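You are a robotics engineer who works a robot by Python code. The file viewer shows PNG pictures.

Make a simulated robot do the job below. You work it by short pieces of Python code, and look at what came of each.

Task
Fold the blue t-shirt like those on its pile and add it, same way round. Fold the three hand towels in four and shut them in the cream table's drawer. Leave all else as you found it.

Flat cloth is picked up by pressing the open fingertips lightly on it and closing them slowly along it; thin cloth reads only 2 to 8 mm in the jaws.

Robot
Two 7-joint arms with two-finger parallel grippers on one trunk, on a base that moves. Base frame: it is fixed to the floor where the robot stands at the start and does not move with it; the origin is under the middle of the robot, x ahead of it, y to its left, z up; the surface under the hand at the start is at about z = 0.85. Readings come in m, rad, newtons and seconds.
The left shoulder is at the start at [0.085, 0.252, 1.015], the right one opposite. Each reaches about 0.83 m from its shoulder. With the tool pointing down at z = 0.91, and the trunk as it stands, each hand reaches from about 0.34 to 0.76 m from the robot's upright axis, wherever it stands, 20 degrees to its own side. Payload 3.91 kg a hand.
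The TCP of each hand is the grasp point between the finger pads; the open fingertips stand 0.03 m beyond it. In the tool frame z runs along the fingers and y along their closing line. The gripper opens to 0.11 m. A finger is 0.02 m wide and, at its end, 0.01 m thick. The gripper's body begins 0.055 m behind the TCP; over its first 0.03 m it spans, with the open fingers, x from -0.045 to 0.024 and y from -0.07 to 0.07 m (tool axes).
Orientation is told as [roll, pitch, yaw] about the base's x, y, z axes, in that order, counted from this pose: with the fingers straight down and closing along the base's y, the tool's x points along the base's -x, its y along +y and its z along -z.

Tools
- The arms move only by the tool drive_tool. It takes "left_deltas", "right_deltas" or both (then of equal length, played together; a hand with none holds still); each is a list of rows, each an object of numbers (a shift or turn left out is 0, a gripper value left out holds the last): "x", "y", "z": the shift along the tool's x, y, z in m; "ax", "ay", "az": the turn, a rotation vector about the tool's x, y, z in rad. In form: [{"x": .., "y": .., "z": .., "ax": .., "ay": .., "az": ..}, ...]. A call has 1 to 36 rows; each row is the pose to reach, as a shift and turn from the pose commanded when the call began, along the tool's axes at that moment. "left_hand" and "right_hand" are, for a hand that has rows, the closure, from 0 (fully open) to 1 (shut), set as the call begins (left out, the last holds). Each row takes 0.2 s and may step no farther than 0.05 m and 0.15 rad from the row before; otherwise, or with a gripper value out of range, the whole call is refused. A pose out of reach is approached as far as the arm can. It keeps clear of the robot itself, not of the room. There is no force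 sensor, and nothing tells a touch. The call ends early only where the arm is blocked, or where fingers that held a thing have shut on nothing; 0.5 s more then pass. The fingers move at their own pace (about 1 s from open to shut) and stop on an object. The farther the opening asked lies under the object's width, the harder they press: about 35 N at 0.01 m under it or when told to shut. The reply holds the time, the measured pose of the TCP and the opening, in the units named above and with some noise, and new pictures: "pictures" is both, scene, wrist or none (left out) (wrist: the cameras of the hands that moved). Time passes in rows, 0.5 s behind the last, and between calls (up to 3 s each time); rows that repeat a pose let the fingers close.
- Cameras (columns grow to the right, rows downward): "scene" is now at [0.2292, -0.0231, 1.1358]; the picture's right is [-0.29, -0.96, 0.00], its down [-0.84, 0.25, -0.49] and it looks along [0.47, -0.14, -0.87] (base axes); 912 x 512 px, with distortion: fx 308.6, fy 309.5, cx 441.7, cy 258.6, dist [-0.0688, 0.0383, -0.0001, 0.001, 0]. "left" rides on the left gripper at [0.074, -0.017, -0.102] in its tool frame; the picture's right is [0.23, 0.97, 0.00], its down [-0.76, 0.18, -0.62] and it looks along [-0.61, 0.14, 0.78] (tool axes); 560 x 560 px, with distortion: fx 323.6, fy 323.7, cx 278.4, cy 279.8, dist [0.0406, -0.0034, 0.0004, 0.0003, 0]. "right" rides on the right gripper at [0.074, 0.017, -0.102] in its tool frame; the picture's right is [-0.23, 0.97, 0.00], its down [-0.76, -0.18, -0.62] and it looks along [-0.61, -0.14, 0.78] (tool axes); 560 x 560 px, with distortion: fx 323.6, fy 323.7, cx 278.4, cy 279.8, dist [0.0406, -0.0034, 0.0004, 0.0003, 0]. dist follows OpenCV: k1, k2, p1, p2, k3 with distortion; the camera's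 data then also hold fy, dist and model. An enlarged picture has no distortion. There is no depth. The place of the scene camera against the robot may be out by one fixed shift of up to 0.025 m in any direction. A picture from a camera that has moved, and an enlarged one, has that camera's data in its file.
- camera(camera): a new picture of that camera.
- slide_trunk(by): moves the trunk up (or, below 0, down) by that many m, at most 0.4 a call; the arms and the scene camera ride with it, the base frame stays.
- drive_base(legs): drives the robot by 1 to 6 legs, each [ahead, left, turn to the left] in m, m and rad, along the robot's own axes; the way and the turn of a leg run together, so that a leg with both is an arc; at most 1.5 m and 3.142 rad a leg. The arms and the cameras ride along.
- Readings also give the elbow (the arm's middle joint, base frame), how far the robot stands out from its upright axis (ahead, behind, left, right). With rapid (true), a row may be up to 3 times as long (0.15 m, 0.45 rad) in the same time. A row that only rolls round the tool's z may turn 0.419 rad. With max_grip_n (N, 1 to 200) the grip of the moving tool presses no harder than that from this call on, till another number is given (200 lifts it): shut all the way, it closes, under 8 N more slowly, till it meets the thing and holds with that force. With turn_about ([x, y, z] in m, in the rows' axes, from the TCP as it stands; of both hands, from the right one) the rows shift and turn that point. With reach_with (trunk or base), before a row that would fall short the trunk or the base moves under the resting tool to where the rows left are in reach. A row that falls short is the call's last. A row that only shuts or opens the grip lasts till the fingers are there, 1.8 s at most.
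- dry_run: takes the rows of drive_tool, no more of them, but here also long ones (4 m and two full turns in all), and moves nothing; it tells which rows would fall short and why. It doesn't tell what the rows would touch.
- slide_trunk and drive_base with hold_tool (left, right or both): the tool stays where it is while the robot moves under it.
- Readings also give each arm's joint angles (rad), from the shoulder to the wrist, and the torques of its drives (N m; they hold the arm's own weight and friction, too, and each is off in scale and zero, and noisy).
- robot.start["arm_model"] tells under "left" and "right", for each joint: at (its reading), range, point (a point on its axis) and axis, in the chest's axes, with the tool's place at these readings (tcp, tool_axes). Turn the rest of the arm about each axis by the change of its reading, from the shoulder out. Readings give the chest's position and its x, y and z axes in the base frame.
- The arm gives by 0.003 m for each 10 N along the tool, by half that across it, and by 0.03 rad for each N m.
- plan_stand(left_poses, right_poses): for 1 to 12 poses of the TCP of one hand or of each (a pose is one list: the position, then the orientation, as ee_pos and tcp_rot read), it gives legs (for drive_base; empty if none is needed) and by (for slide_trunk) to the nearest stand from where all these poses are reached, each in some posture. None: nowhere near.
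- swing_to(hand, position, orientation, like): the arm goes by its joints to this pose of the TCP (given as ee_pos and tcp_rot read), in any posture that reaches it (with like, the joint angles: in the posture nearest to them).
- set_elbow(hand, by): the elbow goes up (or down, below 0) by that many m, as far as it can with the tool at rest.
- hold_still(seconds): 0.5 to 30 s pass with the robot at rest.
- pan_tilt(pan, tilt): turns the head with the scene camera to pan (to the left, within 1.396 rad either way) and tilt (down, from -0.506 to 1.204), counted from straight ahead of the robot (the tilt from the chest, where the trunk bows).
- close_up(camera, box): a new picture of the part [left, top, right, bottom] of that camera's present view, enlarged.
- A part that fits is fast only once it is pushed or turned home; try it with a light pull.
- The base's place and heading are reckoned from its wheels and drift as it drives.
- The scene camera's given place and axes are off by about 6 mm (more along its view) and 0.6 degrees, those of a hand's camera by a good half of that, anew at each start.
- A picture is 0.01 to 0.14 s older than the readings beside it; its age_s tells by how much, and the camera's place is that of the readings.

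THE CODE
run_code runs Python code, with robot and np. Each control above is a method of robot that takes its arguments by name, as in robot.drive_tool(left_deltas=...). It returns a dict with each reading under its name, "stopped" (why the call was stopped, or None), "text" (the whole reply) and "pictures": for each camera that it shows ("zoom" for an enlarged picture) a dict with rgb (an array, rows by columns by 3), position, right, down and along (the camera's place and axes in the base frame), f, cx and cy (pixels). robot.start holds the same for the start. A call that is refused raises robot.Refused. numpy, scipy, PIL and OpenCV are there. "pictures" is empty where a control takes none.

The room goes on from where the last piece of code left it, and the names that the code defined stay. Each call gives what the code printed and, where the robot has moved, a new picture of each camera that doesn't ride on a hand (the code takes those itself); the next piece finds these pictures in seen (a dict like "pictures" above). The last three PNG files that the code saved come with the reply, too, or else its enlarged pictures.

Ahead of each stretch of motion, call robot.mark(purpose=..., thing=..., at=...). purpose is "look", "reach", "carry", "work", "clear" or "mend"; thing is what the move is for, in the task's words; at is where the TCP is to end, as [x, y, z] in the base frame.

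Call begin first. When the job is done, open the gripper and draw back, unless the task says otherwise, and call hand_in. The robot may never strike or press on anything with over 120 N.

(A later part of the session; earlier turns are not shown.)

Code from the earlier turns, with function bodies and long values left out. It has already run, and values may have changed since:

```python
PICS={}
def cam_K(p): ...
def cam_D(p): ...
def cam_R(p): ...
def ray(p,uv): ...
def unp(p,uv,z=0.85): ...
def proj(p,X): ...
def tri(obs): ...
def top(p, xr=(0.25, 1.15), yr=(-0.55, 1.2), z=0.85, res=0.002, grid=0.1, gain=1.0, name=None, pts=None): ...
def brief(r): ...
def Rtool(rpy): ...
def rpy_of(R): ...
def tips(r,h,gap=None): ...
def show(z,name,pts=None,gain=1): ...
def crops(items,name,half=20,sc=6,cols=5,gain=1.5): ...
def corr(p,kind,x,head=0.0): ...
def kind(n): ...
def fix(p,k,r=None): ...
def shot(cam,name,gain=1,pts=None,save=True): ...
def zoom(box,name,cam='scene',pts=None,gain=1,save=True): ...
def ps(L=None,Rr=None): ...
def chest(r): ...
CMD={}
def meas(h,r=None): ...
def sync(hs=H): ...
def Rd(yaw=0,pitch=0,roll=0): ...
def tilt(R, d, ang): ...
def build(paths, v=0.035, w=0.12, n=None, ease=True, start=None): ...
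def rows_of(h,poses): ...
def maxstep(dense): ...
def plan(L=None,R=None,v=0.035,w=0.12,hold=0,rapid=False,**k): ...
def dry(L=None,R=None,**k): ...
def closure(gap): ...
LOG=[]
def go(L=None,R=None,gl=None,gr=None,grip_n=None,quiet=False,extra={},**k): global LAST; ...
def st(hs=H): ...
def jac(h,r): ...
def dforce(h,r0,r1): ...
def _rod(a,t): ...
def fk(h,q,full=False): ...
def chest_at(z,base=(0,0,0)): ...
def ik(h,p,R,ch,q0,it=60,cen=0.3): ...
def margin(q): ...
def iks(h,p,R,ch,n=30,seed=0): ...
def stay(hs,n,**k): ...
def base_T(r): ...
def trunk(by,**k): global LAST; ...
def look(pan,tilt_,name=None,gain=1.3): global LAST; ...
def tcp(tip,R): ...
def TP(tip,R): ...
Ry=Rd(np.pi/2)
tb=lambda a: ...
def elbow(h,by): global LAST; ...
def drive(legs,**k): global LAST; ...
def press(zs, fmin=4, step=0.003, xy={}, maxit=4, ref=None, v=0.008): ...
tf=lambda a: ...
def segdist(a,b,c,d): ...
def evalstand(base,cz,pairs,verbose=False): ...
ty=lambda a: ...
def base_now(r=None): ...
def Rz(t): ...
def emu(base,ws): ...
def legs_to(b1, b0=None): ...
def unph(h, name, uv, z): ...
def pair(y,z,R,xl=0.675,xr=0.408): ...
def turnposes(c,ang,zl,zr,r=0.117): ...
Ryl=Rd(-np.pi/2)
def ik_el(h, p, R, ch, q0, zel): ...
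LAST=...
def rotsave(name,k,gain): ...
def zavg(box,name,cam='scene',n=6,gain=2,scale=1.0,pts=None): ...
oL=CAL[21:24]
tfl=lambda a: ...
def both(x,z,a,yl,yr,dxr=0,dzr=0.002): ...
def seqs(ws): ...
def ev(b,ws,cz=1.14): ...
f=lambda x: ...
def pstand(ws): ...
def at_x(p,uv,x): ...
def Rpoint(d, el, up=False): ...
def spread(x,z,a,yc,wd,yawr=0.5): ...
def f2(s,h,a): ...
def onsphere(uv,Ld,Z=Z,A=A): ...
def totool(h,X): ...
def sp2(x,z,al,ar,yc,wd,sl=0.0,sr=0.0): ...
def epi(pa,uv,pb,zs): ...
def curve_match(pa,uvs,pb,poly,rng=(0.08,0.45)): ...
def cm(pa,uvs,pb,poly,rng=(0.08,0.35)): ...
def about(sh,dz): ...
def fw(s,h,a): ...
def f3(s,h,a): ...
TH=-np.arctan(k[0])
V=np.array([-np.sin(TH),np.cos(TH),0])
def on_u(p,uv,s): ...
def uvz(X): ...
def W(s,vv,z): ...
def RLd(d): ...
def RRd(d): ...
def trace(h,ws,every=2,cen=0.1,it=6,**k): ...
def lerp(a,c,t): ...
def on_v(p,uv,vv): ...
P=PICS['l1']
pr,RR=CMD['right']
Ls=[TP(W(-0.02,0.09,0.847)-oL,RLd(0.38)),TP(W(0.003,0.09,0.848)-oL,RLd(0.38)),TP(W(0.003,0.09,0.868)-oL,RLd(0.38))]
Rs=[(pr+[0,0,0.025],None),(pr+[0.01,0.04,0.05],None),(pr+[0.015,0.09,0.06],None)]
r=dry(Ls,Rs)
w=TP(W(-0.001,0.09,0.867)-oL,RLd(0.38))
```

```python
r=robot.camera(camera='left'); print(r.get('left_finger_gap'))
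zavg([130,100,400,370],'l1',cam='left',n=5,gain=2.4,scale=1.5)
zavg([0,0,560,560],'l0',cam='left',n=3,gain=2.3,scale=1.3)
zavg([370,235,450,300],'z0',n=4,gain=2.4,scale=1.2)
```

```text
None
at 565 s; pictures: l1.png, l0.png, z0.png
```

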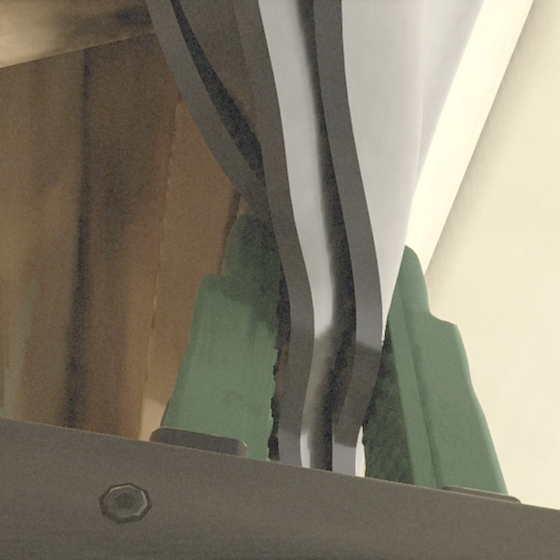

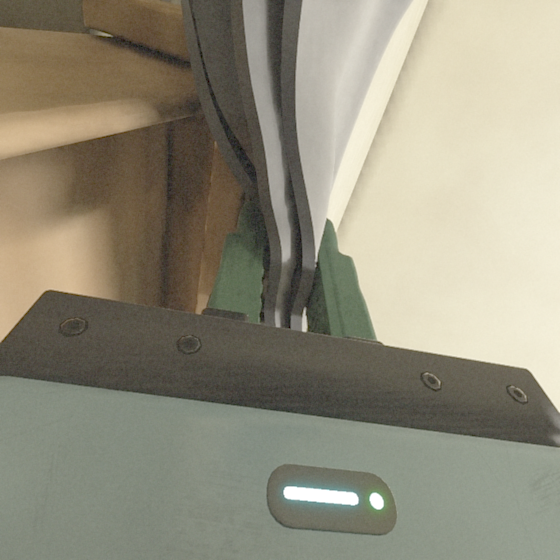

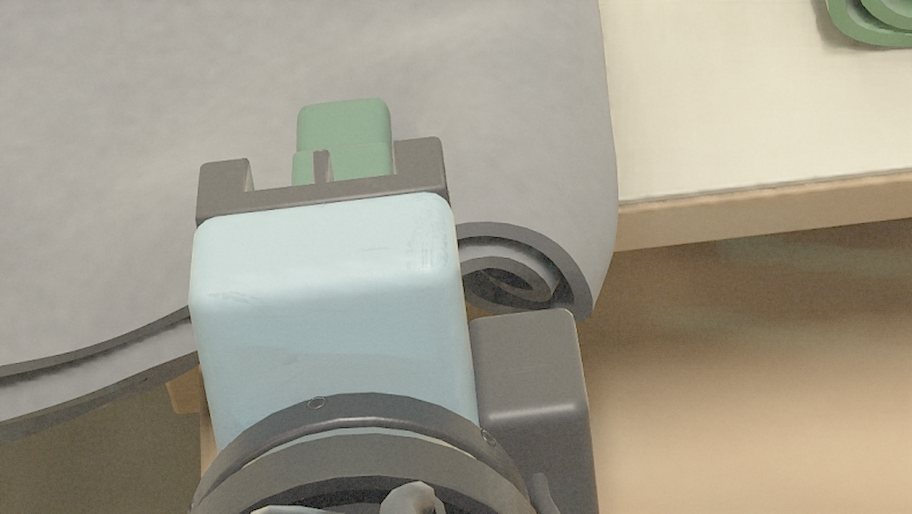

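```python
Ls=[TP(W(-0.04,0.088,0.905)-oL,RLd(0.6)),TP(W(-0.072,0.04,0.935)-oL,RLd(0.85)),TP(W(-0.075,-0.012,0.895)-oL,RLd(1.0))]
r=dry(Ls)
if 'every row' in r['text']:
    robot.mark(purpose='carry',thing='grey hand towel',at=Ls[-1][0].round(3).tolist())
    go(Ls,None,v=0.02)
    shot('left','l0',gain=2.0)
    zavg([360,230,540,360],'z0',n=1,gain=2.2)
```

```text
8 rows; every row is in reach
left [0.2622 0.0035 0.9163] err mm [-0.5 -0.8 -0.2] rot err [ 0.002 -0.003  0.002] gap 0.0191 q [ 1.63  0.06 -1.62  1.75  0.69 -1.66  0.15] elbow [0.17 0.31 1.09]
t 568.0 base [-0.196, 0.0602, -0.0] chest [-0.1681, 0.0628, 1.197]
at 569 s; pictures: scene, l0.png, z0.png
```

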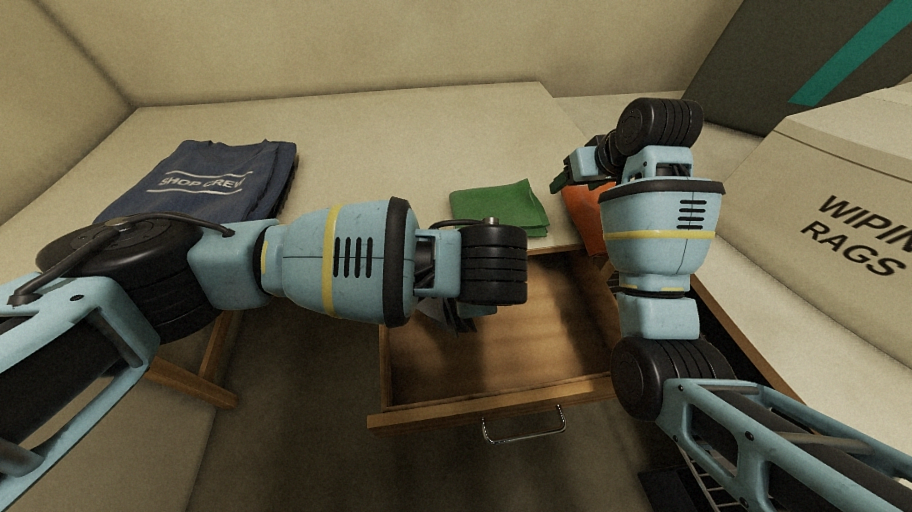

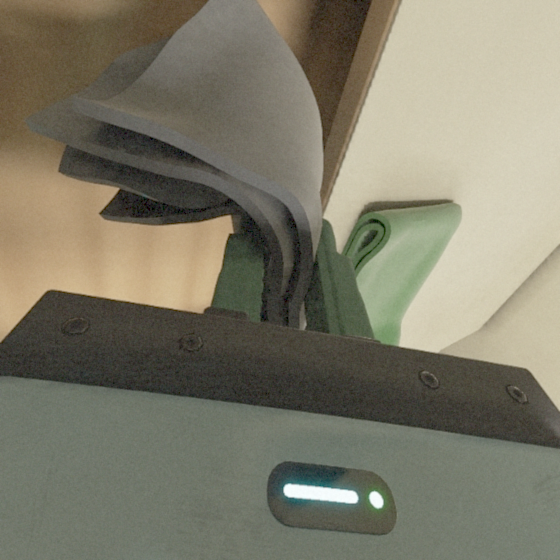

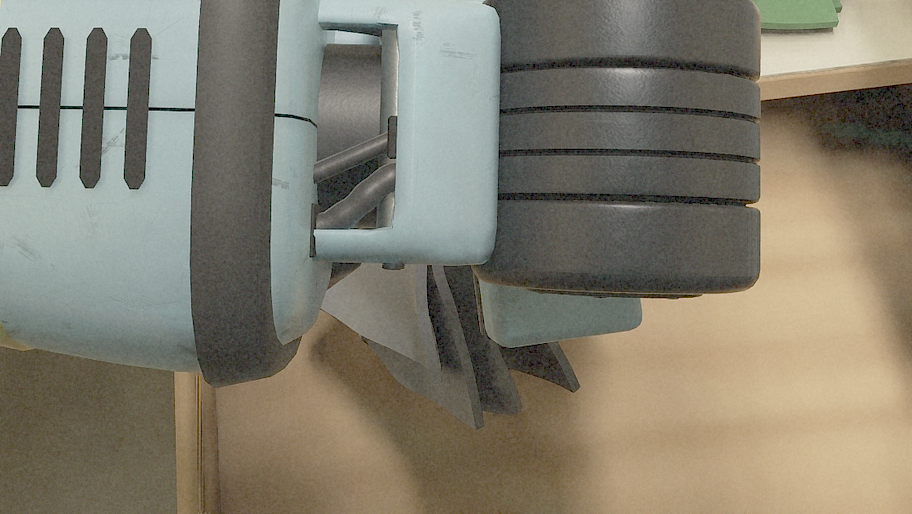

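```python
for nm,a,c in (('top',(72,98),(438,370)),('l3',(26,122),(479,429)),('l2',(60,172),(518,412)),('l1',(102,216),(577,389)),('farleft',(230,-5),(325,311))):
    X,e=tri([(PICS['l0'],a),(PICS['z0'],c)]); print(nm,uvz(X),np.round(e,4))
print(uvz(tips(LAST,'left').mean(0)+oL))
shot('right','r0',gain=1.9);
```

```text
top [[-0.1495  0.0258  0.8763]] [0.0026 0.0026]
l3 [[-0.1621  0.0094  0.8456]] [0.0012 0.0012]
l2 [[-0.1555 -0.0092  0.843 ]] [0.0001 0.0001]
l1 [[-0.1409 -0.0396  0.8268]] [0.0009 0.0009]
farleft [[-0.0286  0.0643  0.7208]] [0.0016 0.0016]
[[-0.0754 -0.0127  0.8949]]
at 571 s; pictures: r0.png
```

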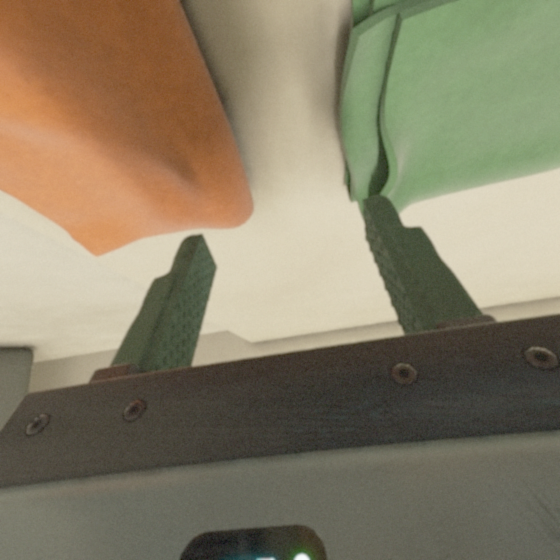

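```python
def RLv(a): return tilt(Rd(TH),-V[:2],a)   # a>0: fingers point to the right
Ls=[TP(W(-0.09,-0.015,0.905)-oL,RLv(0.0))]
fut=[TP(W(-0.09,-0.01,0.86)-oL,RLv(0.15)),TP(W(-0.09,0.04,0.79)-oL,RLv(0.3)),TP(W(-0.09,0.08,0.75)-oL,RLv(0.1))]
dry(Ls+fut); trace('left',Ls+fut,3,it=14)
r=dry(Ls)
if 'every row' in r['text']:
    robot.mark(purpose='carry',thing='grey hand towel',at=Ls[-1][0].round(3).tolist())
    go(Ls,None,w=0.12)
```

```text
22 rows; every row is in reach
0 [0.26 0.   0.92] [ 1.63  0.06 -1.62  1.74  0.72 -1.66  0.2 ] el [0.17 0.3  1.09] wr [ 0.16 -0.    1.08] 0.0
3 [0.26 0.   0.92] [ 1.66  0.02 -1.58  1.65  0.86 -1.71  0.45] el [0.17 0.29 1.1 ] wr [ 0.18 -0.02  1.09] 0.0
6 [0.26 0.   0.93] [ 1.69  0.   -1.56  1.57  1.01 -1.71  0.72] el [0.17 0.28 1.11] wr [ 0.2  -0.02  1.11] 0.0
9 [0.26 0.   0.93] [ 1.72 -0.   -1.56  1.49  1.17 -1.67  0.99] el [0.17 0.28 1.12] wr [ 0.23 -0.02  1.12] 0.0
12 [0.26 0.   0.93] [ 1.74  0.02 -1.55  1.44  1.3  -1.62  1.25] el [0.18 0.29 1.13] wr [ 0.25 -0.01  1.12] 0.0
15 [0.26 0.01 0.91] [ 1.69  0.1  -1.54  1.48  1.34 -1.46  1.42] el [0.17 0.32 1.11] wr [0.26 0.02 1.1 ] 0.0
18 [0.26 0.06 0.82] [ 1.49  0.34 -1.56  1.59  1.23 -1.17  1.31] el [0.14 0.4  1.05] wr [0.26 0.11 1.  ] 0.0
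21 [0.26 0.1  0.78] [ 1.46  0.33 -1.62  1.52  1.16 -1.26  1.3 ] el [0.14 0.39 1.04] wr [0.26 0.12 0.97] 0.0
16 rows; every row is in reach
left [0.2642 0.0012 0.9312] err mm [ 0.2 -0.2 -0.1] rot err [ 0.002 -0.004 -0.002] gap 0.0122 q [ 1.53 -0.   -1.25  1.43  1.1  -1.8   1.36] elbow [0.16 0.29 1.06]
t 574.9 base [-0.196, 0.0602, -0.0] chest [-0.1676, 0.0629, 1.1959]
at 575 s; pictures: scene
```

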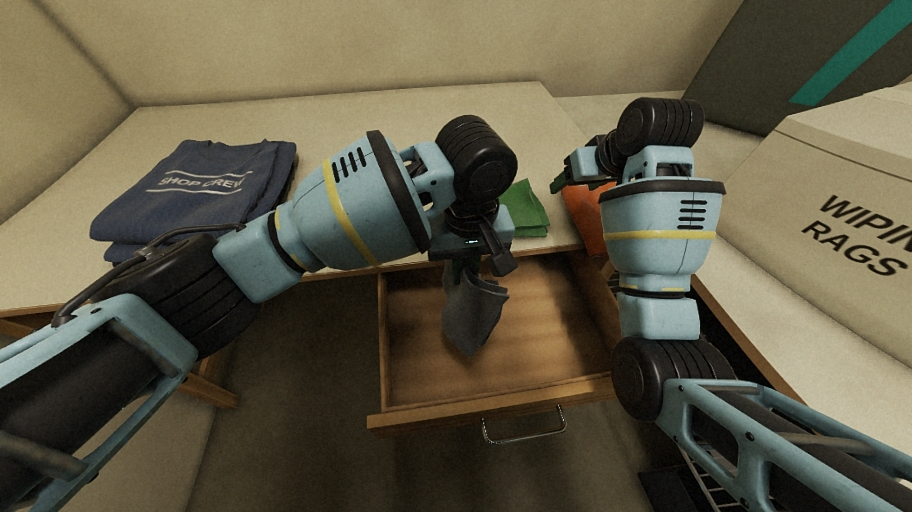

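```python
shot('left','l0',gain=2.0)
zavg([370,250,570,390],'z0',n=1,gain=2.2)
```

```text
at 577 s; pictures: l0.png, z0.png
```

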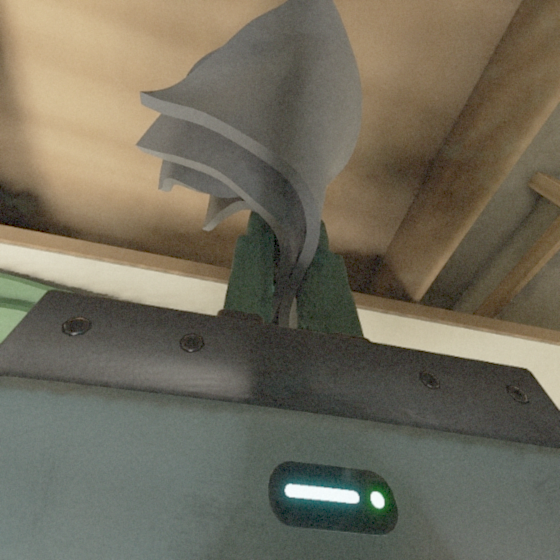

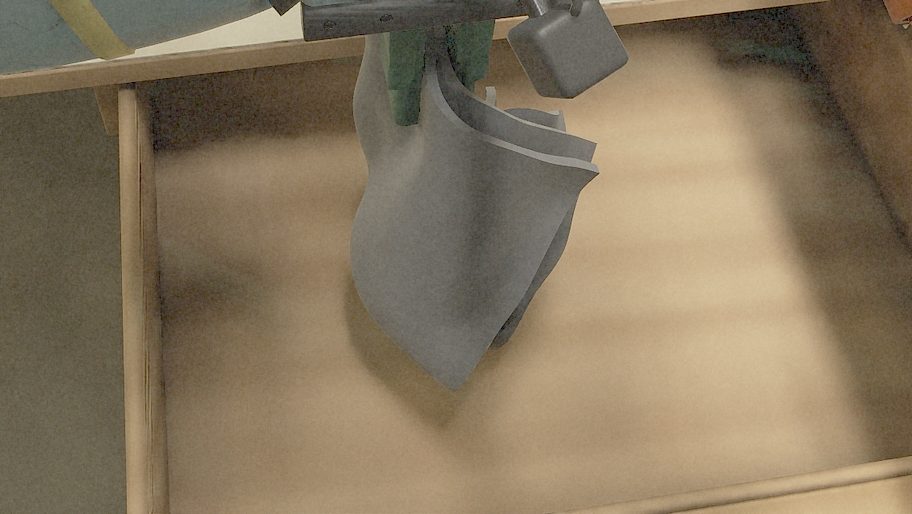

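```python
P=PICS['l0']; Z=PICS['z0']
print('floor line',uvz(unp(P,[(383,262),(450,128),(522,0)],0.725)).round(3).tolist(),uvz(unp(Z,[(155,150),(168,500)],0.725)).round(3).tolist())
print('top inner',uvz(unp(P,[(422,295),(490,190),(559,85)],0.807)).round(3).tolist(),uvz(unp(Z,[(136,95),(146,500)],0.807)).round(3).tolist())
for nm,a,c in (('top',(141,98),(598,172)),('l3',(137,146),(596,144)),('l2',(162,190),(565,112)),('l1',(206,230),(490,88)),('farleft',(322,-8),(456,390))):
    X,e=tri([(P,a),(Z,c)]); print(nm,uvz(X),np.round(e,4))
print('back of floor',uvz(unp(P,[(380,262),(200,235)],0.725)))
```

```text
floor line [[0.027, 0.134, 0.725], [-0.122, 0.13, 0.725], [-0.207, 0.132, 0.725]] [[0.023, 0.126, 0.725], [-0.185, 0.128, 0.725]]
top inner [[0.004, 0.142, 0.807], [-0.101, 0.138, 0.807], [-0.168, 0.136, 0.807]] [[0.007, 0.126, 0.807], [-0.208, 0.128, 0.807]]
top [[-0.1292 -0.08    0.8995]] [0.0001 0.0001]
l3 [[-0.1025 -0.0905  0.8776]] [0.0003 0.0003]
l2 [[-0.0855 -0.0788  0.8819]] [0.0012 0.0012]
l1 [[-0.0414 -0.0589  0.8422]] [0.0007 0.0007]
farleft [[-0.178  -0.0151  0.8005]] [0.0004 0.0004]
back of floor [[ 0.0279  0.1309  0.725 ]
 [ 0.0389 -0.0798  0.725 ]]
at 577 s; pictures: none, as the robot has not moved
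```

```python
Ls=[TP(W(-0.085,-0.035,0.85)-oL,RLv(0.3)),TP(W(-0.085,0.015,0.80)-oL,RLv(0.5)),TP(W(-0.085,0.07,0.765)-oL,RLv(0.33))]
r=dry(Ls)
if 'every row' in r['text']:
    robot.mark(purpose='carry',thing='grey hand towel',at=Ls[-1][0].round(3).tolist())
    go(Ls,None,v=0.018)
    shot('left','l0',gain=2.0)
    zavg([370,250,570,390],'z0',n=2,gain=2.2)
```

```text
9 rows; every row is in reach
left [0.2642 0.0961 0.7908] err mm [ 0.3 -0.1  1.2] rot err [-0.002 -0.007 -0.001] gap 0.0122 q [ 1.18  0.38 -1.19  1.6   1.02 -1.31  1.09] elbow [0.09 0.41 0.98]
t 581.2 base [-0.196, 0.0602, -0.0] chest [-0.1677, 0.0629, 1.1959]
at 581 s; pictures: scene, l0.png, z0.png
```

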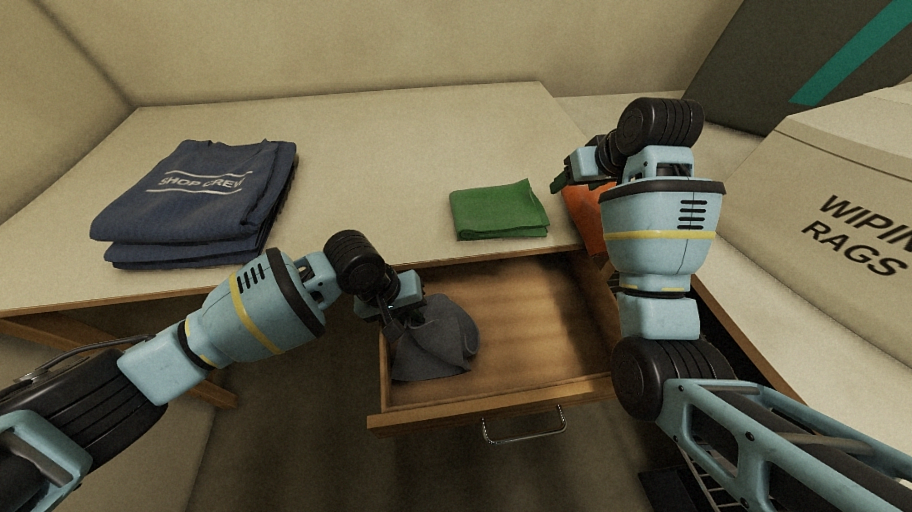

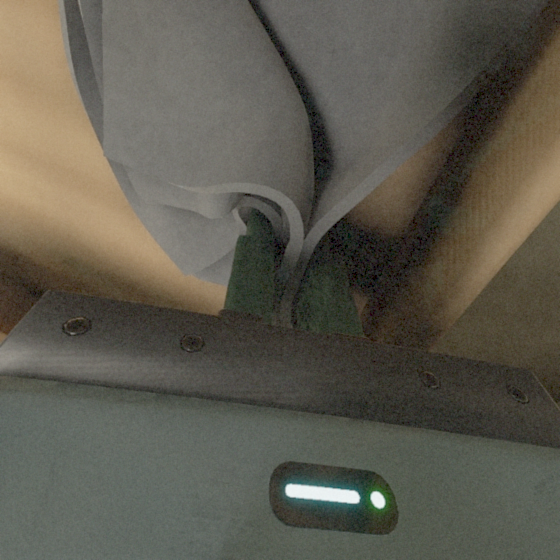

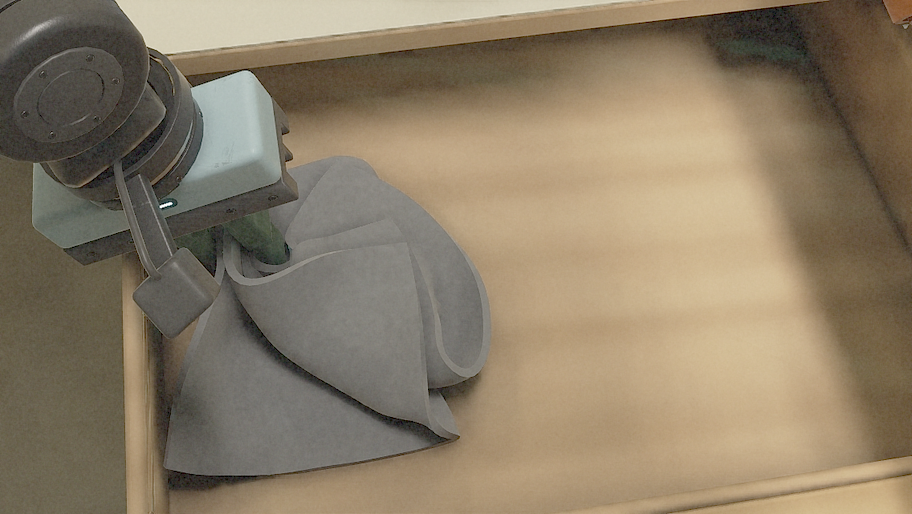

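```python
Ls=[TP(W(-0.13,0.068,0.76)-oL,RLv(0.36))]
r=dry(Ls+[TP(W(-0.18,0.072,0.76)-oL,RLv(0.36))])
if 'every row' in r['text']:
    robot.mark(purpose='mend',thing='grey hand towel',at=Ls[-1][0].round(3).tolist())
    go([TP(W(-0.085,0.066,0.762)-oL,RLv(0.35))],None,n=1,ease=False,gl=0.03,grip_n=200,quiet=True)
    go(Ls,None,v=0.012,ease=False)
    shot('left','l0',gain=2.0)
    zavg([370,270,530,400],'z0',n=2,gain=2.2)
```

```text
5 rows; every row is in reach
left [0.2204 0.0922 0.7842] err mm [ 1.4 -0.5 -0.1] rot err [ 0.    -0.003 -0.   ] gap 0.0302 q [ 1.1   0.43 -1.21  1.74  0.96 -1.3   1.18] elbow [0.07 0.43 0.96]
t 583.5 base [-0.196, 0.0602, -0.0] chest [-0.1676, 0.0629, 1.1959]
at 584 s; pictures: scene, l0.png, z0.png
```

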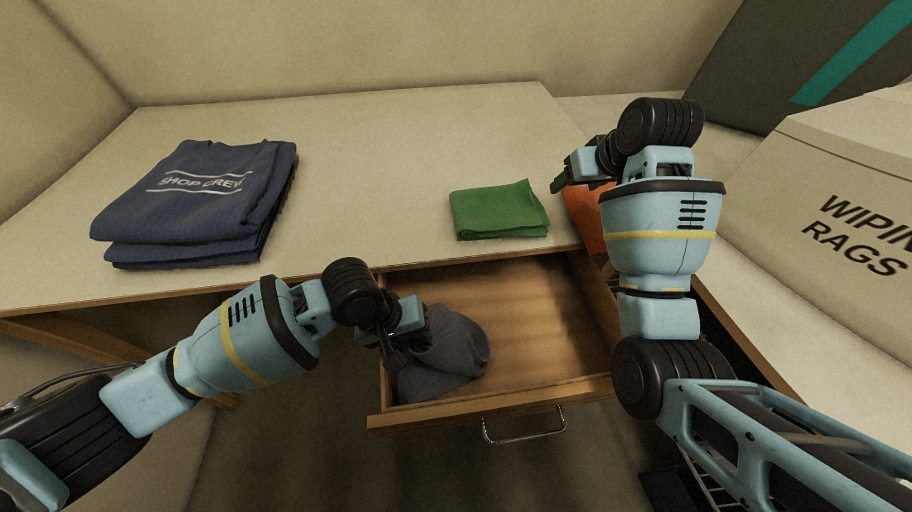

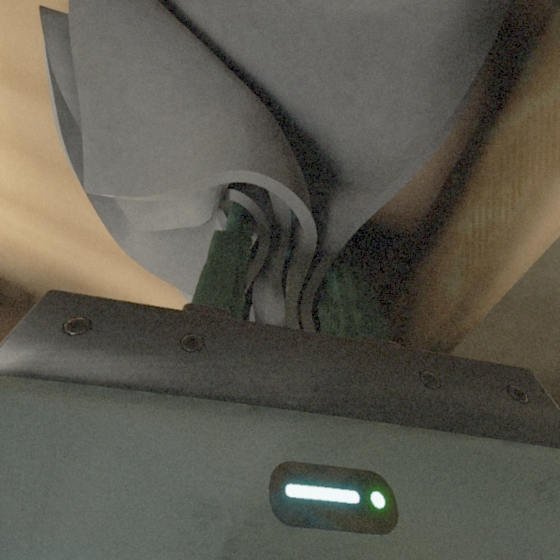

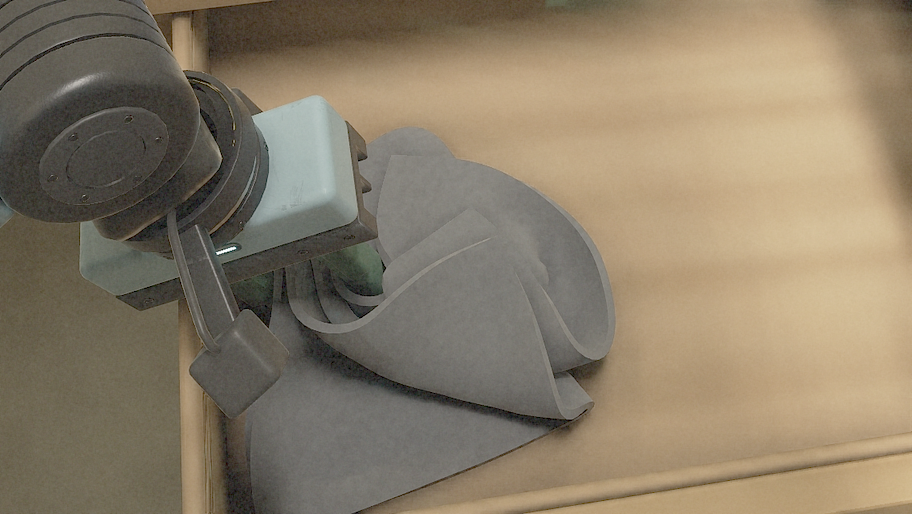

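```python
print(st())
p=shot('scene','s0.png')
```

```text
left [0.2204 0.0922 0.7842] err mm [ 1.4 -0.5 -0.1] rot err [ 0.    -0.003 -0.   ] gap 0.0302 q [ 1.1   0.43 -1.21  1.74  0.96 -1.3   1.18] elbow [0.07 0.43 0.96]
right [ 0.4287 -0.2457  0.9507] err mm [-3.4  1.   0.6] rot err [ 0.001  0.009 -0.002] gap 0.0696 q [ 1.02  0.09  0.09  1.6   0.11 -1.72 -0.13] elbow [ 0.07 -0.22  0.94]
t 583.5 base [-0.196, 0.0602, -0.0] chest [-0.1676, 0.0629, 1.1959]
None
at 584 s; pictures: s0.png.png
```

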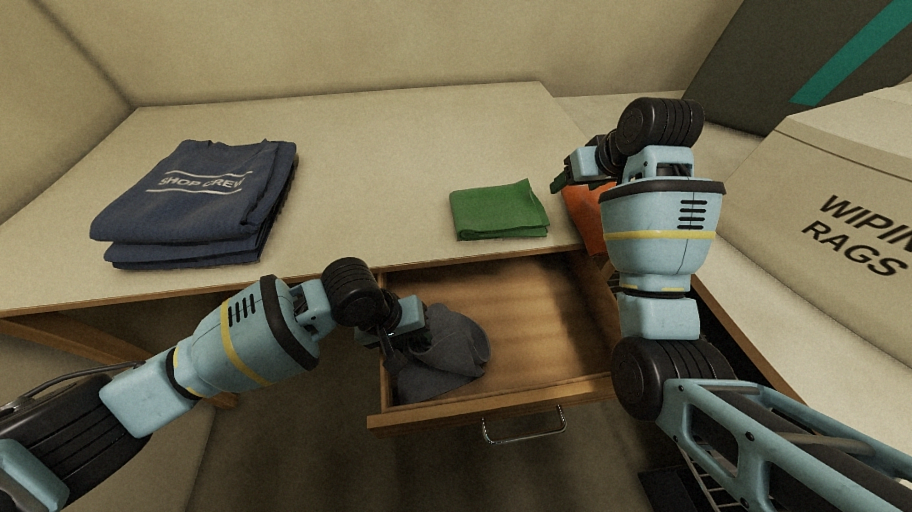

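```python
z=zavg([350,280,520,420],'g1',n=8,gain=2.0,scale=1.6)
pl=shot('left','gl',gain=2.0)
pr=shot('right','gr',gain=1.5)
```

```text
at 584 s; pictures: g1.png, gl.png, gr.png
```

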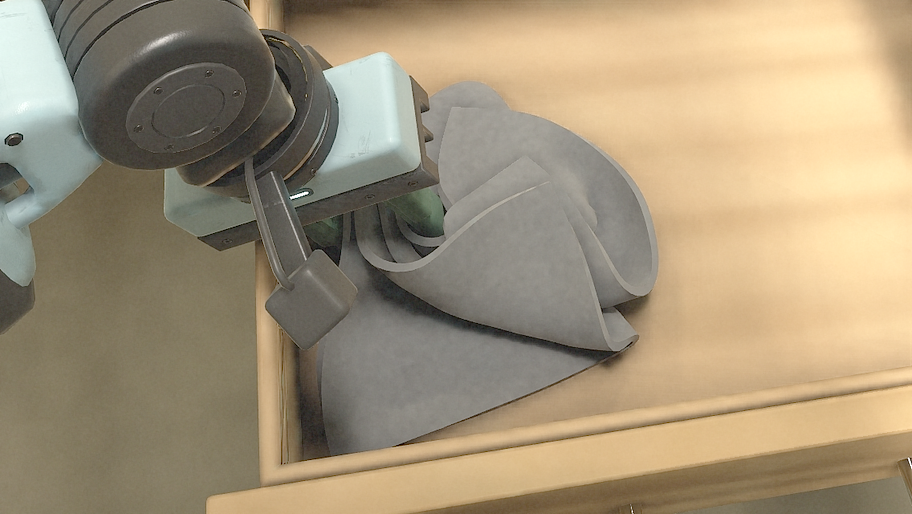

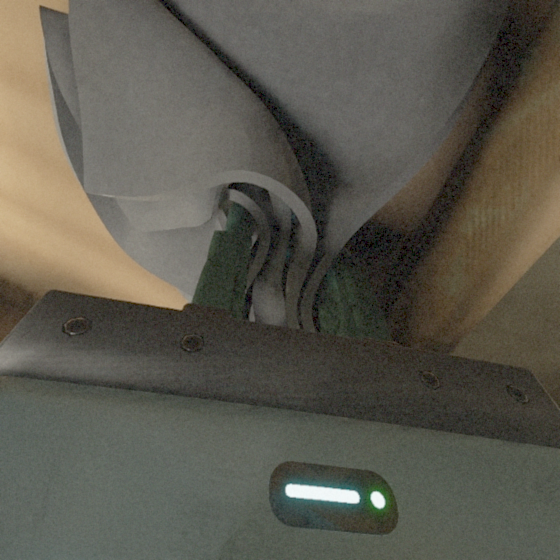

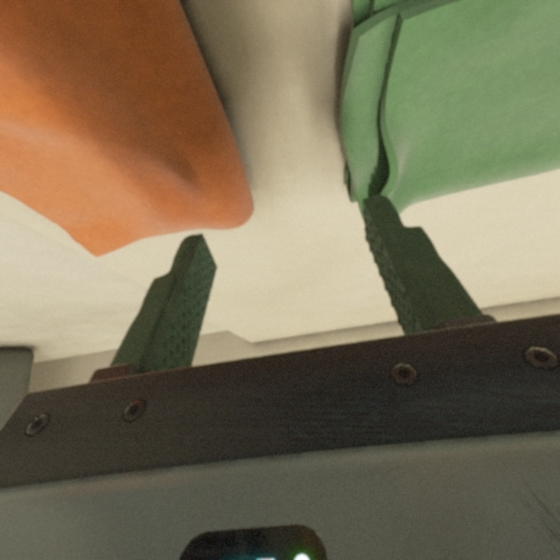

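```python
print(Ry.round(2),Ryl.round(2))
z=PICS['g1']
for nm,uv in dict(c1=(325,460),nr=(637,342),c2=(548,182),c3=(525,158),c4=(450,108),far=(470,82),rim=(657,260),f34=(620,300),uturn=(400,270),kink=(572,218)).items():
    print(nm,[np.round(uvz(np.ravel(unp(z,[uv],zz))),3).tolist() for zz in (0.73,0.76,0.79)])
zl=zavg([0,0,400,400],'gl2',cam='left',n=8,gain=2.0,scale=1.5)
print([ (round(r['time'],1) if 'time' in r else None, r.get('left_gripper_opening',r.get('left_gap'))) for r in LOG[-3:]])
print(LAST.keys())
```

```text
[[-0. -1.  0.]
 [-1.  0.  0.]
 [ 0.  0. -1.]] [[-0.  1.  0.]
 [ 1.  0.  0.]
 [ 0.  0. -1.]]
c1 [[[-0.222, 0.116, 0.73]], [[-0.228, 0.114, 0.76]], [[-0.236, 0.111, 0.79]]]
nr [[[-0.189, -0.046, 0.73]], [[-0.198, -0.04, 0.76]], [[-0.206, -0.035, 0.79]]]
c2 [[[-0.095, -0.017, 0.73]], [[-0.109, -0.013, 0.76]], [[-0.122, -0.009, 0.79]]]
c3 [[[-0.079, -0.006, 0.73]], [[-0.093, -0.003, 0.76]], [[-0.108, 0.001, 0.79]]]
c4 [[[-0.04, 0.032, 0.73]], [[-0.057, 0.033, 0.76]], [[-0.073, 0.035, 0.79]]]
far [[[-0.025, 0.018, 0.73]], [[-0.042, 0.02, 0.76]], [[-0.059, 0.022, 0.79]]]
rim [[[-0.148, -0.067, 0.73]], [[-0.159, -0.06, 0.76]], [[-0.17, -0.053, 0.79]]]
f34 [[[-0.166, -0.042, 0.73]], [[-0.176, -0.037, 0.76]], [[-0.186, -0.031, 0.79]]]
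uturn [[[-0.133, 0.071, 0.73]], [[-0.145, 0.07, 0.76]], [[-0.157, 0.07, 0.79]]]
kink [[[-0.118, -0.026, 0.73]], [[-0.13, -0.021, 0.76]], [[-0.143, -0.017, 0.79]]]
[(None, None), (None, None), (None, None)]
dict_keys(['stopped', 'text', 't', 'left_ee_pos', 'left_tcp_rot', 'left_finger_gap', 'left_joint angles', 'left_joint torques', 'left_elbow', 'right_ee_pos', 'right_tcp_rot', 'right_finger_gap', 'right_joint angles', 'right_joint torques', 'right_elbow', "left joints allow a turn about the tool's z of", 'trunk travel left (down, up)', 'robot x, y, heading', 'stands out', 'chest position', 'chest axes', 'head pan, tilt', 'pictures'])
at 584 s; pictures: gl2.png
```

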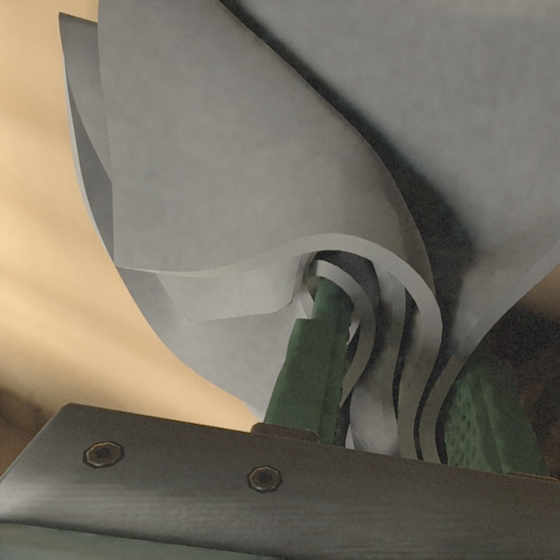

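```python
def RLs(a,yaw=0): return Rz(yaw)@tilt(Rz(TH)@Ryl,-V[:2],a)   # left, jaws along U, fingers lean right
def RRs(a,yaw=0): return Rz(yaw)@tilt(Rz(TH)@Ry,V[:2],a)     # right, jaws along U, fingers lean left
print([round(r['left_finger_gap'],4) for r in LOG[-14:]])
for vv,zz in [(0.13,1.0),(0.2,1.02)]:
    Lw=[TP(W(-0.13,0.07,0.85),RLv(0.2)),TP(W(-0.12,vv,zz),RLs(0))]
    print('L');trace('left',Lw,every=6,it=14,v=0.1)
    Rw=[TP(W(-0.0,vv-0.28,zz-0.04),RRs(0.9,-0.7)),TP(W(-0.12,vv-0.22,zz-0.05),RRs(1.25)),TP(W(-0.12,vv-0.06,zz-0.05),RRs(1.35))]
    print('R');trace('right',Rw,every=4,it=14,v=0.1)
```

```text
[0.0847, 0.0847, 0.0597, 0.0597, 0.0128, 0.0798, 0.0798, 0.0858, 0.0302, 0.0191, 0.0122, 0.0122, 0.0302, 0.0302]
L
0 [0.22 0.09 0.81] [ 1.15  0.43 -1.21  1.79  0.99 -1.38  1.24] el [0.08 0.43 0.97] wr [0.22 0.15 0.99] 0.0
6 [0.22 0.09 0.95] [ 1.59  0.4  -1.34  1.88  1.34 -1.59  1.09] el [0.15 0.42 1.09] wr [0.23 0.12 1.13] 0.0
12 [0.23 0.1  1.  ] [ 1.85  0.41 -1.47  1.87  1.57 -1.58  0.62] el [0.17 0.42 1.17] wr [0.23 0.12 1.19] 0.0
18 [0.23 0.13 1.03] [ 2.    0.46 -1.56  1.9   1.66 -1.57  0.09] el [0.16 0.43 1.21] wr [0.23 0.13 1.22] 0.0
21 [0.23 0.14 1.03] [ 2.04  0.49 -1.6   1.92  1.67 -1.56 -0.08] el [0.16 0.44 1.22] wr [0.23 0.14 1.22] 0.0
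R
0 [ 0.43 -0.24  0.95] [ 1.01  0.1   0.07  1.6   0.14 -1.7  -0.12] el [ 0.07 -0.23  0.94] wr [ 0.33 -0.25  1.11] 0.0
4 [ 0.42 -0.22  0.96] [ 0.96  0.18  0.01  1.69  0.34 -1.68 -0.15] el [ 0.06 -0.25  0.94] wr [ 0.31 -0.25  1.12] 0.0
8 [ 0.4  -0.2   0.97] [ 0.92  0.29 -0.07  1.77  0.57 -1.62 -0.17] el [ 0.05 -0.28  0.93] wr [ 0.29 -0.25  1.11] 0.0
12 [ 0.38 -0.18  0.97] [ 0.88  0.4  -0.14  1.82  0.78 -1.52 -0.21] el [ 0.03 -0.32  0.94] wr [ 0.28 -0.26  1.11] 0.0
16 [ 0.37 -0.16  0.98] [ 0.85  0.49 -0.19  1.86  0.97 -1.41 -0.3 ] el [ 0.02 -0.34  0.94] wr [ 0.27 -0.26  1.1 ] 0.0
20 [ 0.35 -0.15  0.98] [ 0.82  0.57 -0.23  1.88  1.16 -1.32 -0.44] el [ 0.   -0.36  0.95] wr [ 0.26 -0.27  1.1 ] 0.0
24 [ 0.32 -0.14  0.98] [ 0.78  0.62 -0.24  1.88  1.38 -1.27 -0.61] el [-0.01 -0.38  0.95] wr [ 0.25 -0.28  1.08] 0.0
28 [ 0.29 -0.13  0.97] [ 0.72  0.66 -0.23  1.88  1.59 -1.27 -0.8 ] el [-0.03 -0.39  0.95] wr [ 0.24 -0.29  1.06] 0.0
32 [ 0.26 -0.12  0.96] [ 0.68  0.66 -0.24  1.86  1.76 -1.31 -0.98] el [-0.04 -0.39  0.94] wr [ 0.24 -0.3   1.04] 0.0
36 [ 0.24 -0.11  0.96] [ 0.69  0.63 -0.29  1.8   1.88 -1.38 -1.14] el [-0.03 -0.38  0.94] wr [ 0.25 -0.29  1.02] 0.0
40 [0.23 0.04 0.96] [ 0.75  0.39 -0.51  1.83  1.67 -1.16 -1.02] el [-0.01 -0.3   0.91] wr [ 0.24 -0.15  1.  ] 0.0
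41 [0.23 0.05 0.96] [ 0.76  0.36 -0.54  1.82  1.65 -1.14 -1.02] el [-0.   -0.3   0.91] wr [ 0.24 -0.13  1.  ] 0.0
L
0 [0.22 0.09 0.81] [ 1.15  0.43 -1.21  1.79  0.99 -1.38  1.23] el [0.08 0.43 0.97] wr [0.22 0.15 0.99] 0.0
6 [0.22 0.09 0.95] [ 1.6   0.41 -1.34  1.89  1.36 -1.6   1.1 ] el [0.15 0.42 1.09] wr [0.23 0.12 1.14] 0.0
12 [0.22 0.12 1.02] [ 1.88  0.48 -1.45  1.91  1.61 -1.59  0.6 ] el [0.16 0.44 1.18] wr [0.23 0.14 1.21] 0.0
18 [0.22 0.18 1.05] [ 2.03  0.62 -1.54  1.99  1.7  -1.6   0.02] el [0.14 0.48 1.22] wr [0.23 0.19 1.24] 0.0
21 [0.22 0.21 1.05] [ 2.07  0.7  -1.57  2.02  1.7  -1.6  -0.19] el [0.12 0.5  1.23] wr [0.22 0.21 1.24] 0.0
R
0 [ 0.43 -0.24  0.95] [ 1.01  0.1   0.07  1.6   0.13 -1.7  -0.12] el [ 0.07 -0.23  0.94] wr [ 0.33 -0.25  1.11] 0.0
4 [ 0.42 -0.2   0.97] [ 0.97  0.15 -0.03  1.71  0.32 -1.7  -0.11] el [ 0.06 -0.24  0.94] wr [ 0.31 -0.23  1.12] 0.0
8 [ 0.4  -0.16  0.98] [ 0.95  0.24 -0.14  1.8   0.51 -1.64 -0.09] el [ 0.05 -0.26  0.93] wr [ 0.29 -0.21  1.13] 0.0
12 [ 0.38 -0.12  0.99] [ 0.94  0.33 -0.25  1.87  0.7  -1.55 -0.09] el [ 0.05 -0.29  0.94] wr [ 0.28 -0.2   1.13] 0.0
16 [ 0.36 -0.1   1.  ] [ 0.93  0.42 -0.33  1.92  0.87 -1.44 -0.14] el [ 0.04 -0.32  0.95] wr [ 0.26 -0.2   1.12] 0.0
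20 [ 0.34 -0.08  1.  ] [ 0.92  0.49 -0.39  1.94  1.04 -1.32 -0.25] el [ 0.03 -0.34  0.95] wr [ 0.25 -0.2   1.12] 0.0
24 [ 0.31 -0.07  1.  ] [ 0.88  0.55 -0.4   1.96  1.24 -1.24 -0.4 ] el [ 0.02 -0.36  0.95] wr [ 0.25 -0.21  1.1 ] 0.0
28 [ 0.28 -0.06  0.99] [ 0.82  0.59 -0.39  1.97  1.45 -1.19 -0.6 ] el [ 0.   -0.37  0.95] wr [ 0.24 -0.22  1.08] 0.0
32 [ 0.26 -0.05  0.98] [ 0.78  0.6  -0.4   1.95  1.64 -1.2  -0.8 ] el [-0.01 -0.37  0.94] wr [ 0.24 -0.23  1.06] 0.0
36 [ 0.24 -0.04  0.98] [ 0.78  0.56 -0.43  1.89  1.77 -1.25 -0.99] el [-0.01 -0.36  0.94] wr [ 0.25 -0.22  1.04] 0.0
40 [0.23 0.11 0.98] [ 0.84  0.29 -0.65  1.83  1.55 -1.06 -0.89] el [ 0.02 -0.27  0.91] wr [ 0.24 -0.08  1.02] 0.0
41 [0.23 0.12 0.98] [ 0.85  0.26 -0.68  1.81  1.53 -1.04 -0.89] el [ 0.03 -0.26  0.91] wr [ 0.24 -0.06  1.02] 0.0
at 584 s; pictures: none, as the robot has not moved
```

```python
robot.mark(purpose='mend',thing='grey hand towel',at=TP(W(-0.12,0.15,1.0),RLs(0))[0].tolist())
r=stay(['left'],2,gl=0.0,grip_n=25)
Lw=[TP(W(-0.125,0.06,0.87),RLv(0.2)),TP(W(-0.12,0.15,1.0),RLs(0))]
Rw=[TP(W(-0.0,-0.16,0.96),RRs(0.9,-0.7)),TP(W(-0.12,-0.08,0.95),RRs(1.25))]
r=go(L=Lw,R=Rw,gr=0.09,v=0.035,w=0.12)
zavg([300,150,600,400],'h1',n=5,gain=1.8,scale=1.4)
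shot('right','hr',gain=1.6); shot('left','hl',gain=1.6)
```

```text
left [0.2203 0.0925 0.7847] err mm [ 1.3 -0.2  0.4] rot err [-0.003 -0.005 -0.002] gap 0.0125 q [ 1.1   0.44 -1.2   1.75  0.96 -1.3   1.18] elbow [0.07 0.43 0.96]
t 585.2 base [-0.196, 0.0602, -0.0] chest [-0.1676, 0.0629, 1.1959]
left [0.2263 0.162  1.0304] err mm [-0.  -0.5  0.4] rot err [ 0.002 -0.007 -0.003] gap 0.0116 q [ 1.83  0.52 -1.34  1.96  1.54 -1.77 -0.09] elbow [0.15 0.46 1.16]
right [ 0.2373 -0.0951  0.962 ] err mm [-3.   0.5  2.5] rot err [ 0.001  0.008 -0.001] gap 0.0896 q [ 0.64  0.32 -0.01  1.83  1.63 -1.68 -1.05] elbow [-0.03 -0.3   0.89]
t 590.1 base [-0.196, 0.0602, -0.0] chest [-0.1677, 0.0627, 1.196]
at 591 s; pictures: scene, h1.png, hr.png, hl.png
```

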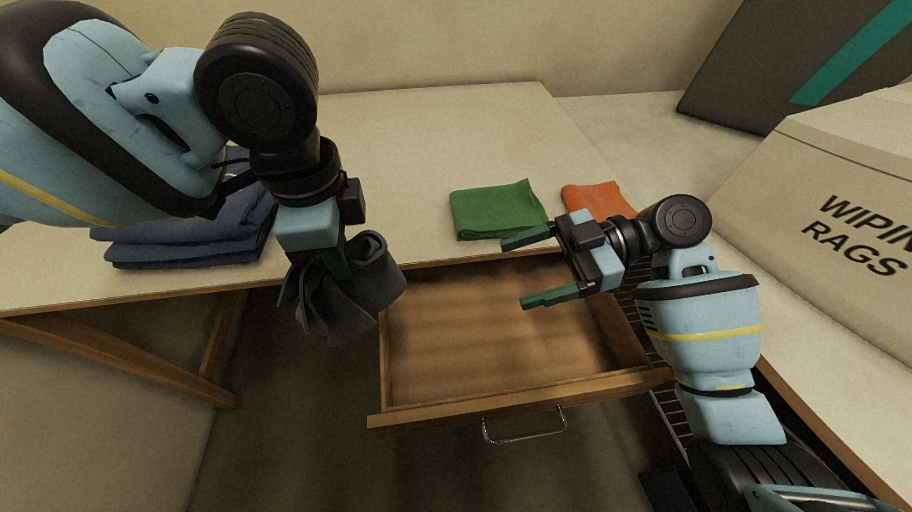

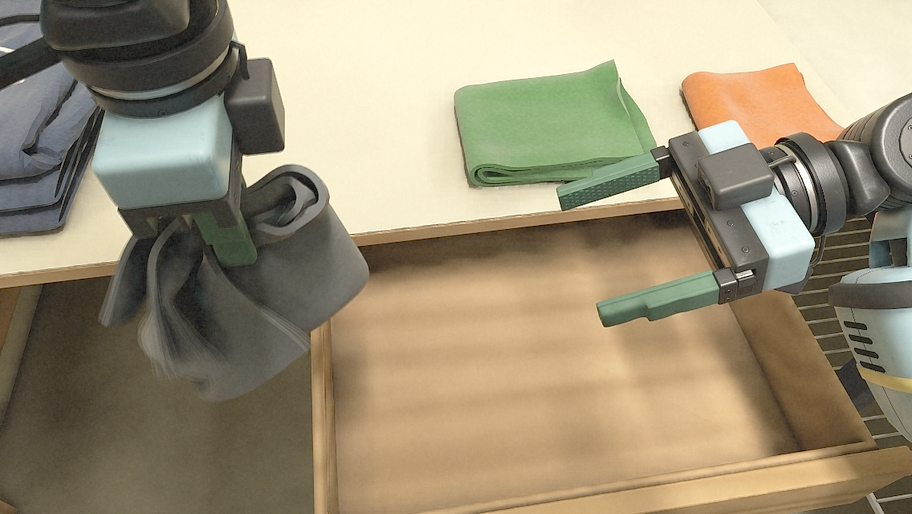

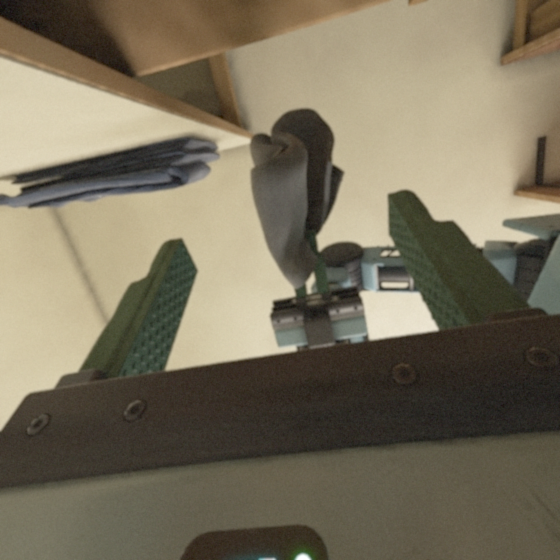

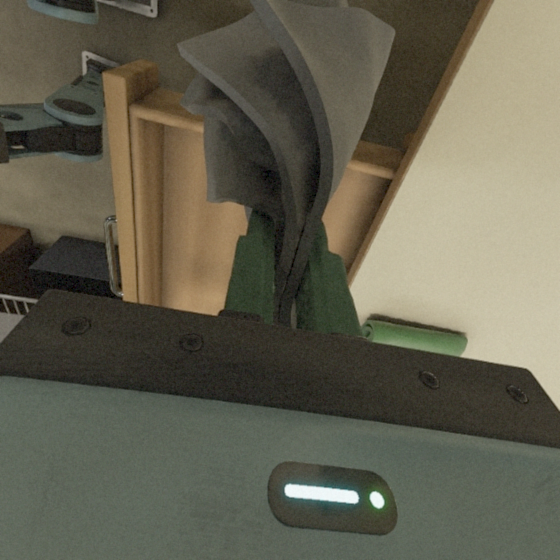

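```python
zavg([255,200,425,360],'h2',n=6,gain=2.0,scale=1.7)
zavg([200,80,400,330],'h2r',cam='right',n=6,gain=1.8,scale=1.4)
zavg([130,0,450,320],'h2l',cam='left',n=6,gain=1.8,scale=1.4)
```

```text
at 591 s; pictures: h2.png, h2r.png, h2l.png
```

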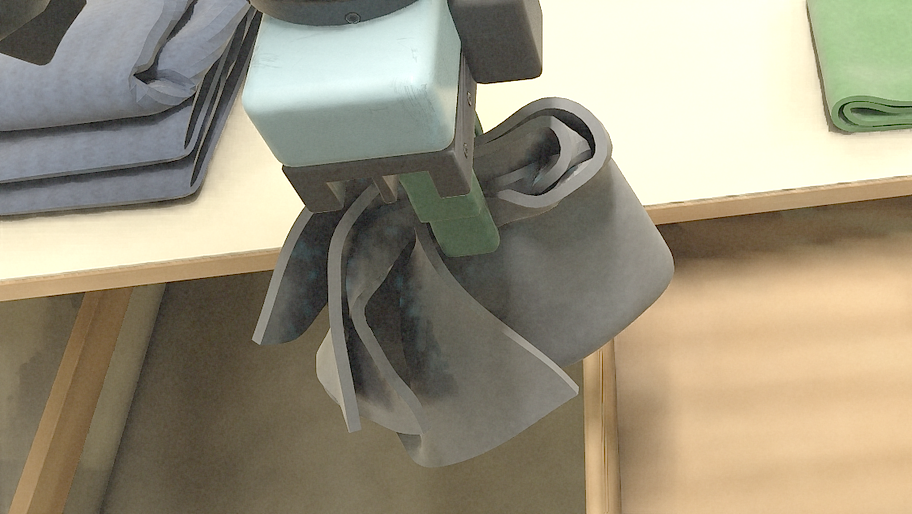

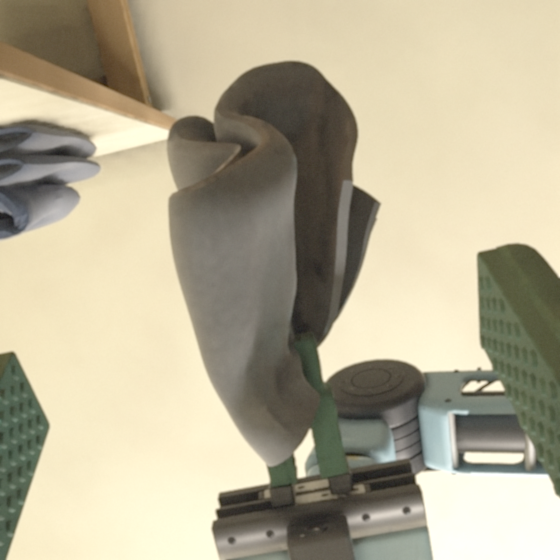

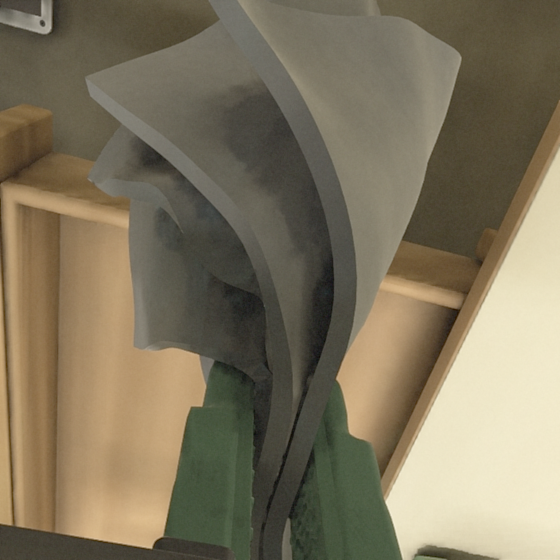

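```python
a,bq=PICS['h2'],PICS['h2r']
for ua,ub in [((595,118),(272,462)),((672,268),(215,185)),((672,268),(175,197)),((660,290),(240,147)),((578,388),(345,182)),((578,388),(378,203))]:
    X,e=tri([(a,ua),(bq,ub)]); print(ua,ub,uvz(X),np.round(e,4))
print(uvz(tips(LAST,'left')) if True else '')
print(uvz(np.array(bq['position'])))
```

```text
(595, 118) (272, 462) [[-0.105   0.0953  1.0404]] [0.0004 0.0004]
(672, 268) (215, 185) [[-0.1035  0.0764  0.921 ]] [0.0065 0.0065]
(672, 268) (175, 197) [[-0.0932  0.076   0.918 ]] [0.0004 0.0004]
(660, 290) (240, 147) [[-0.1126  0.083   0.9113]] [0.0097 0.0097]
(578, 388) (345, 182) [[-0.1586  0.1204  0.9288]] [0.0014 0.0014]
(578, 388) (378, 203) [[-0.1684  0.1181  0.9416]] [0.0041 0.0041]
[[-0.114   0.1595  1.0005]
 [-0.1141  0.1395  1.0004]
 [-0.104   0.1595  1.0005]
 [-0.1041  0.1395  1.0005]
 [-0.1256  0.1596  1.0004]
 [-0.1257  0.1396  1.0003]
 [-0.1356  0.1596  1.0003]
 [-0.1357  0.1396  1.0003]]
[[-0.14   -0.2197  0.9208]]
at 591 s; pictures: none, as the robot has not moved
```

```python
Rg=RRs(1.38); tipR=W(-0.108,0.118,0.972)
robot.mark(purpose='mend',thing='grey hand towel',at=TP(tipR,Rg)[0].tolist())
r=go(R=[TP(W(-0.109,0.04,0.984),Rg),TP(tipR,Rg)],gr=0.075,v=0.035)
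zavg([255,200,455,360],'h3',n=4,gain=2.0,scale=1.5)
shot('right','h3r',gain=1.7)
print(uvz(tips(LAST,'right')))
```

```text
right [0.239  0.1024 0.9798] err mm [-2.6  0.6  2.1] rot err [-0.002  0.008  0.003] gap 0.0748 q [ 0.7  -0.   -0.31  1.79  1.36 -1.42 -0.97] elbow [-0.01 -0.18  0.88]
t 593.4 base [-0.196, 0.0602, -0.0] chest [-0.1675, 0.0629, 1.1959]
[[-0.1482  0.1167  0.9645]
 [-0.1481  0.1205  0.9842]
 [-0.1582  0.1167  0.9646]
 [-0.1581  0.1205  0.9843]
 [-0.0734  0.1169  0.9639]
 [-0.0733  0.1208  0.9836]
 [-0.0634  0.117   0.9639]
 [-0.0633  0.1208  0.9835]]
at 594 s; pictures: scene, h3.png, h3r.png
```

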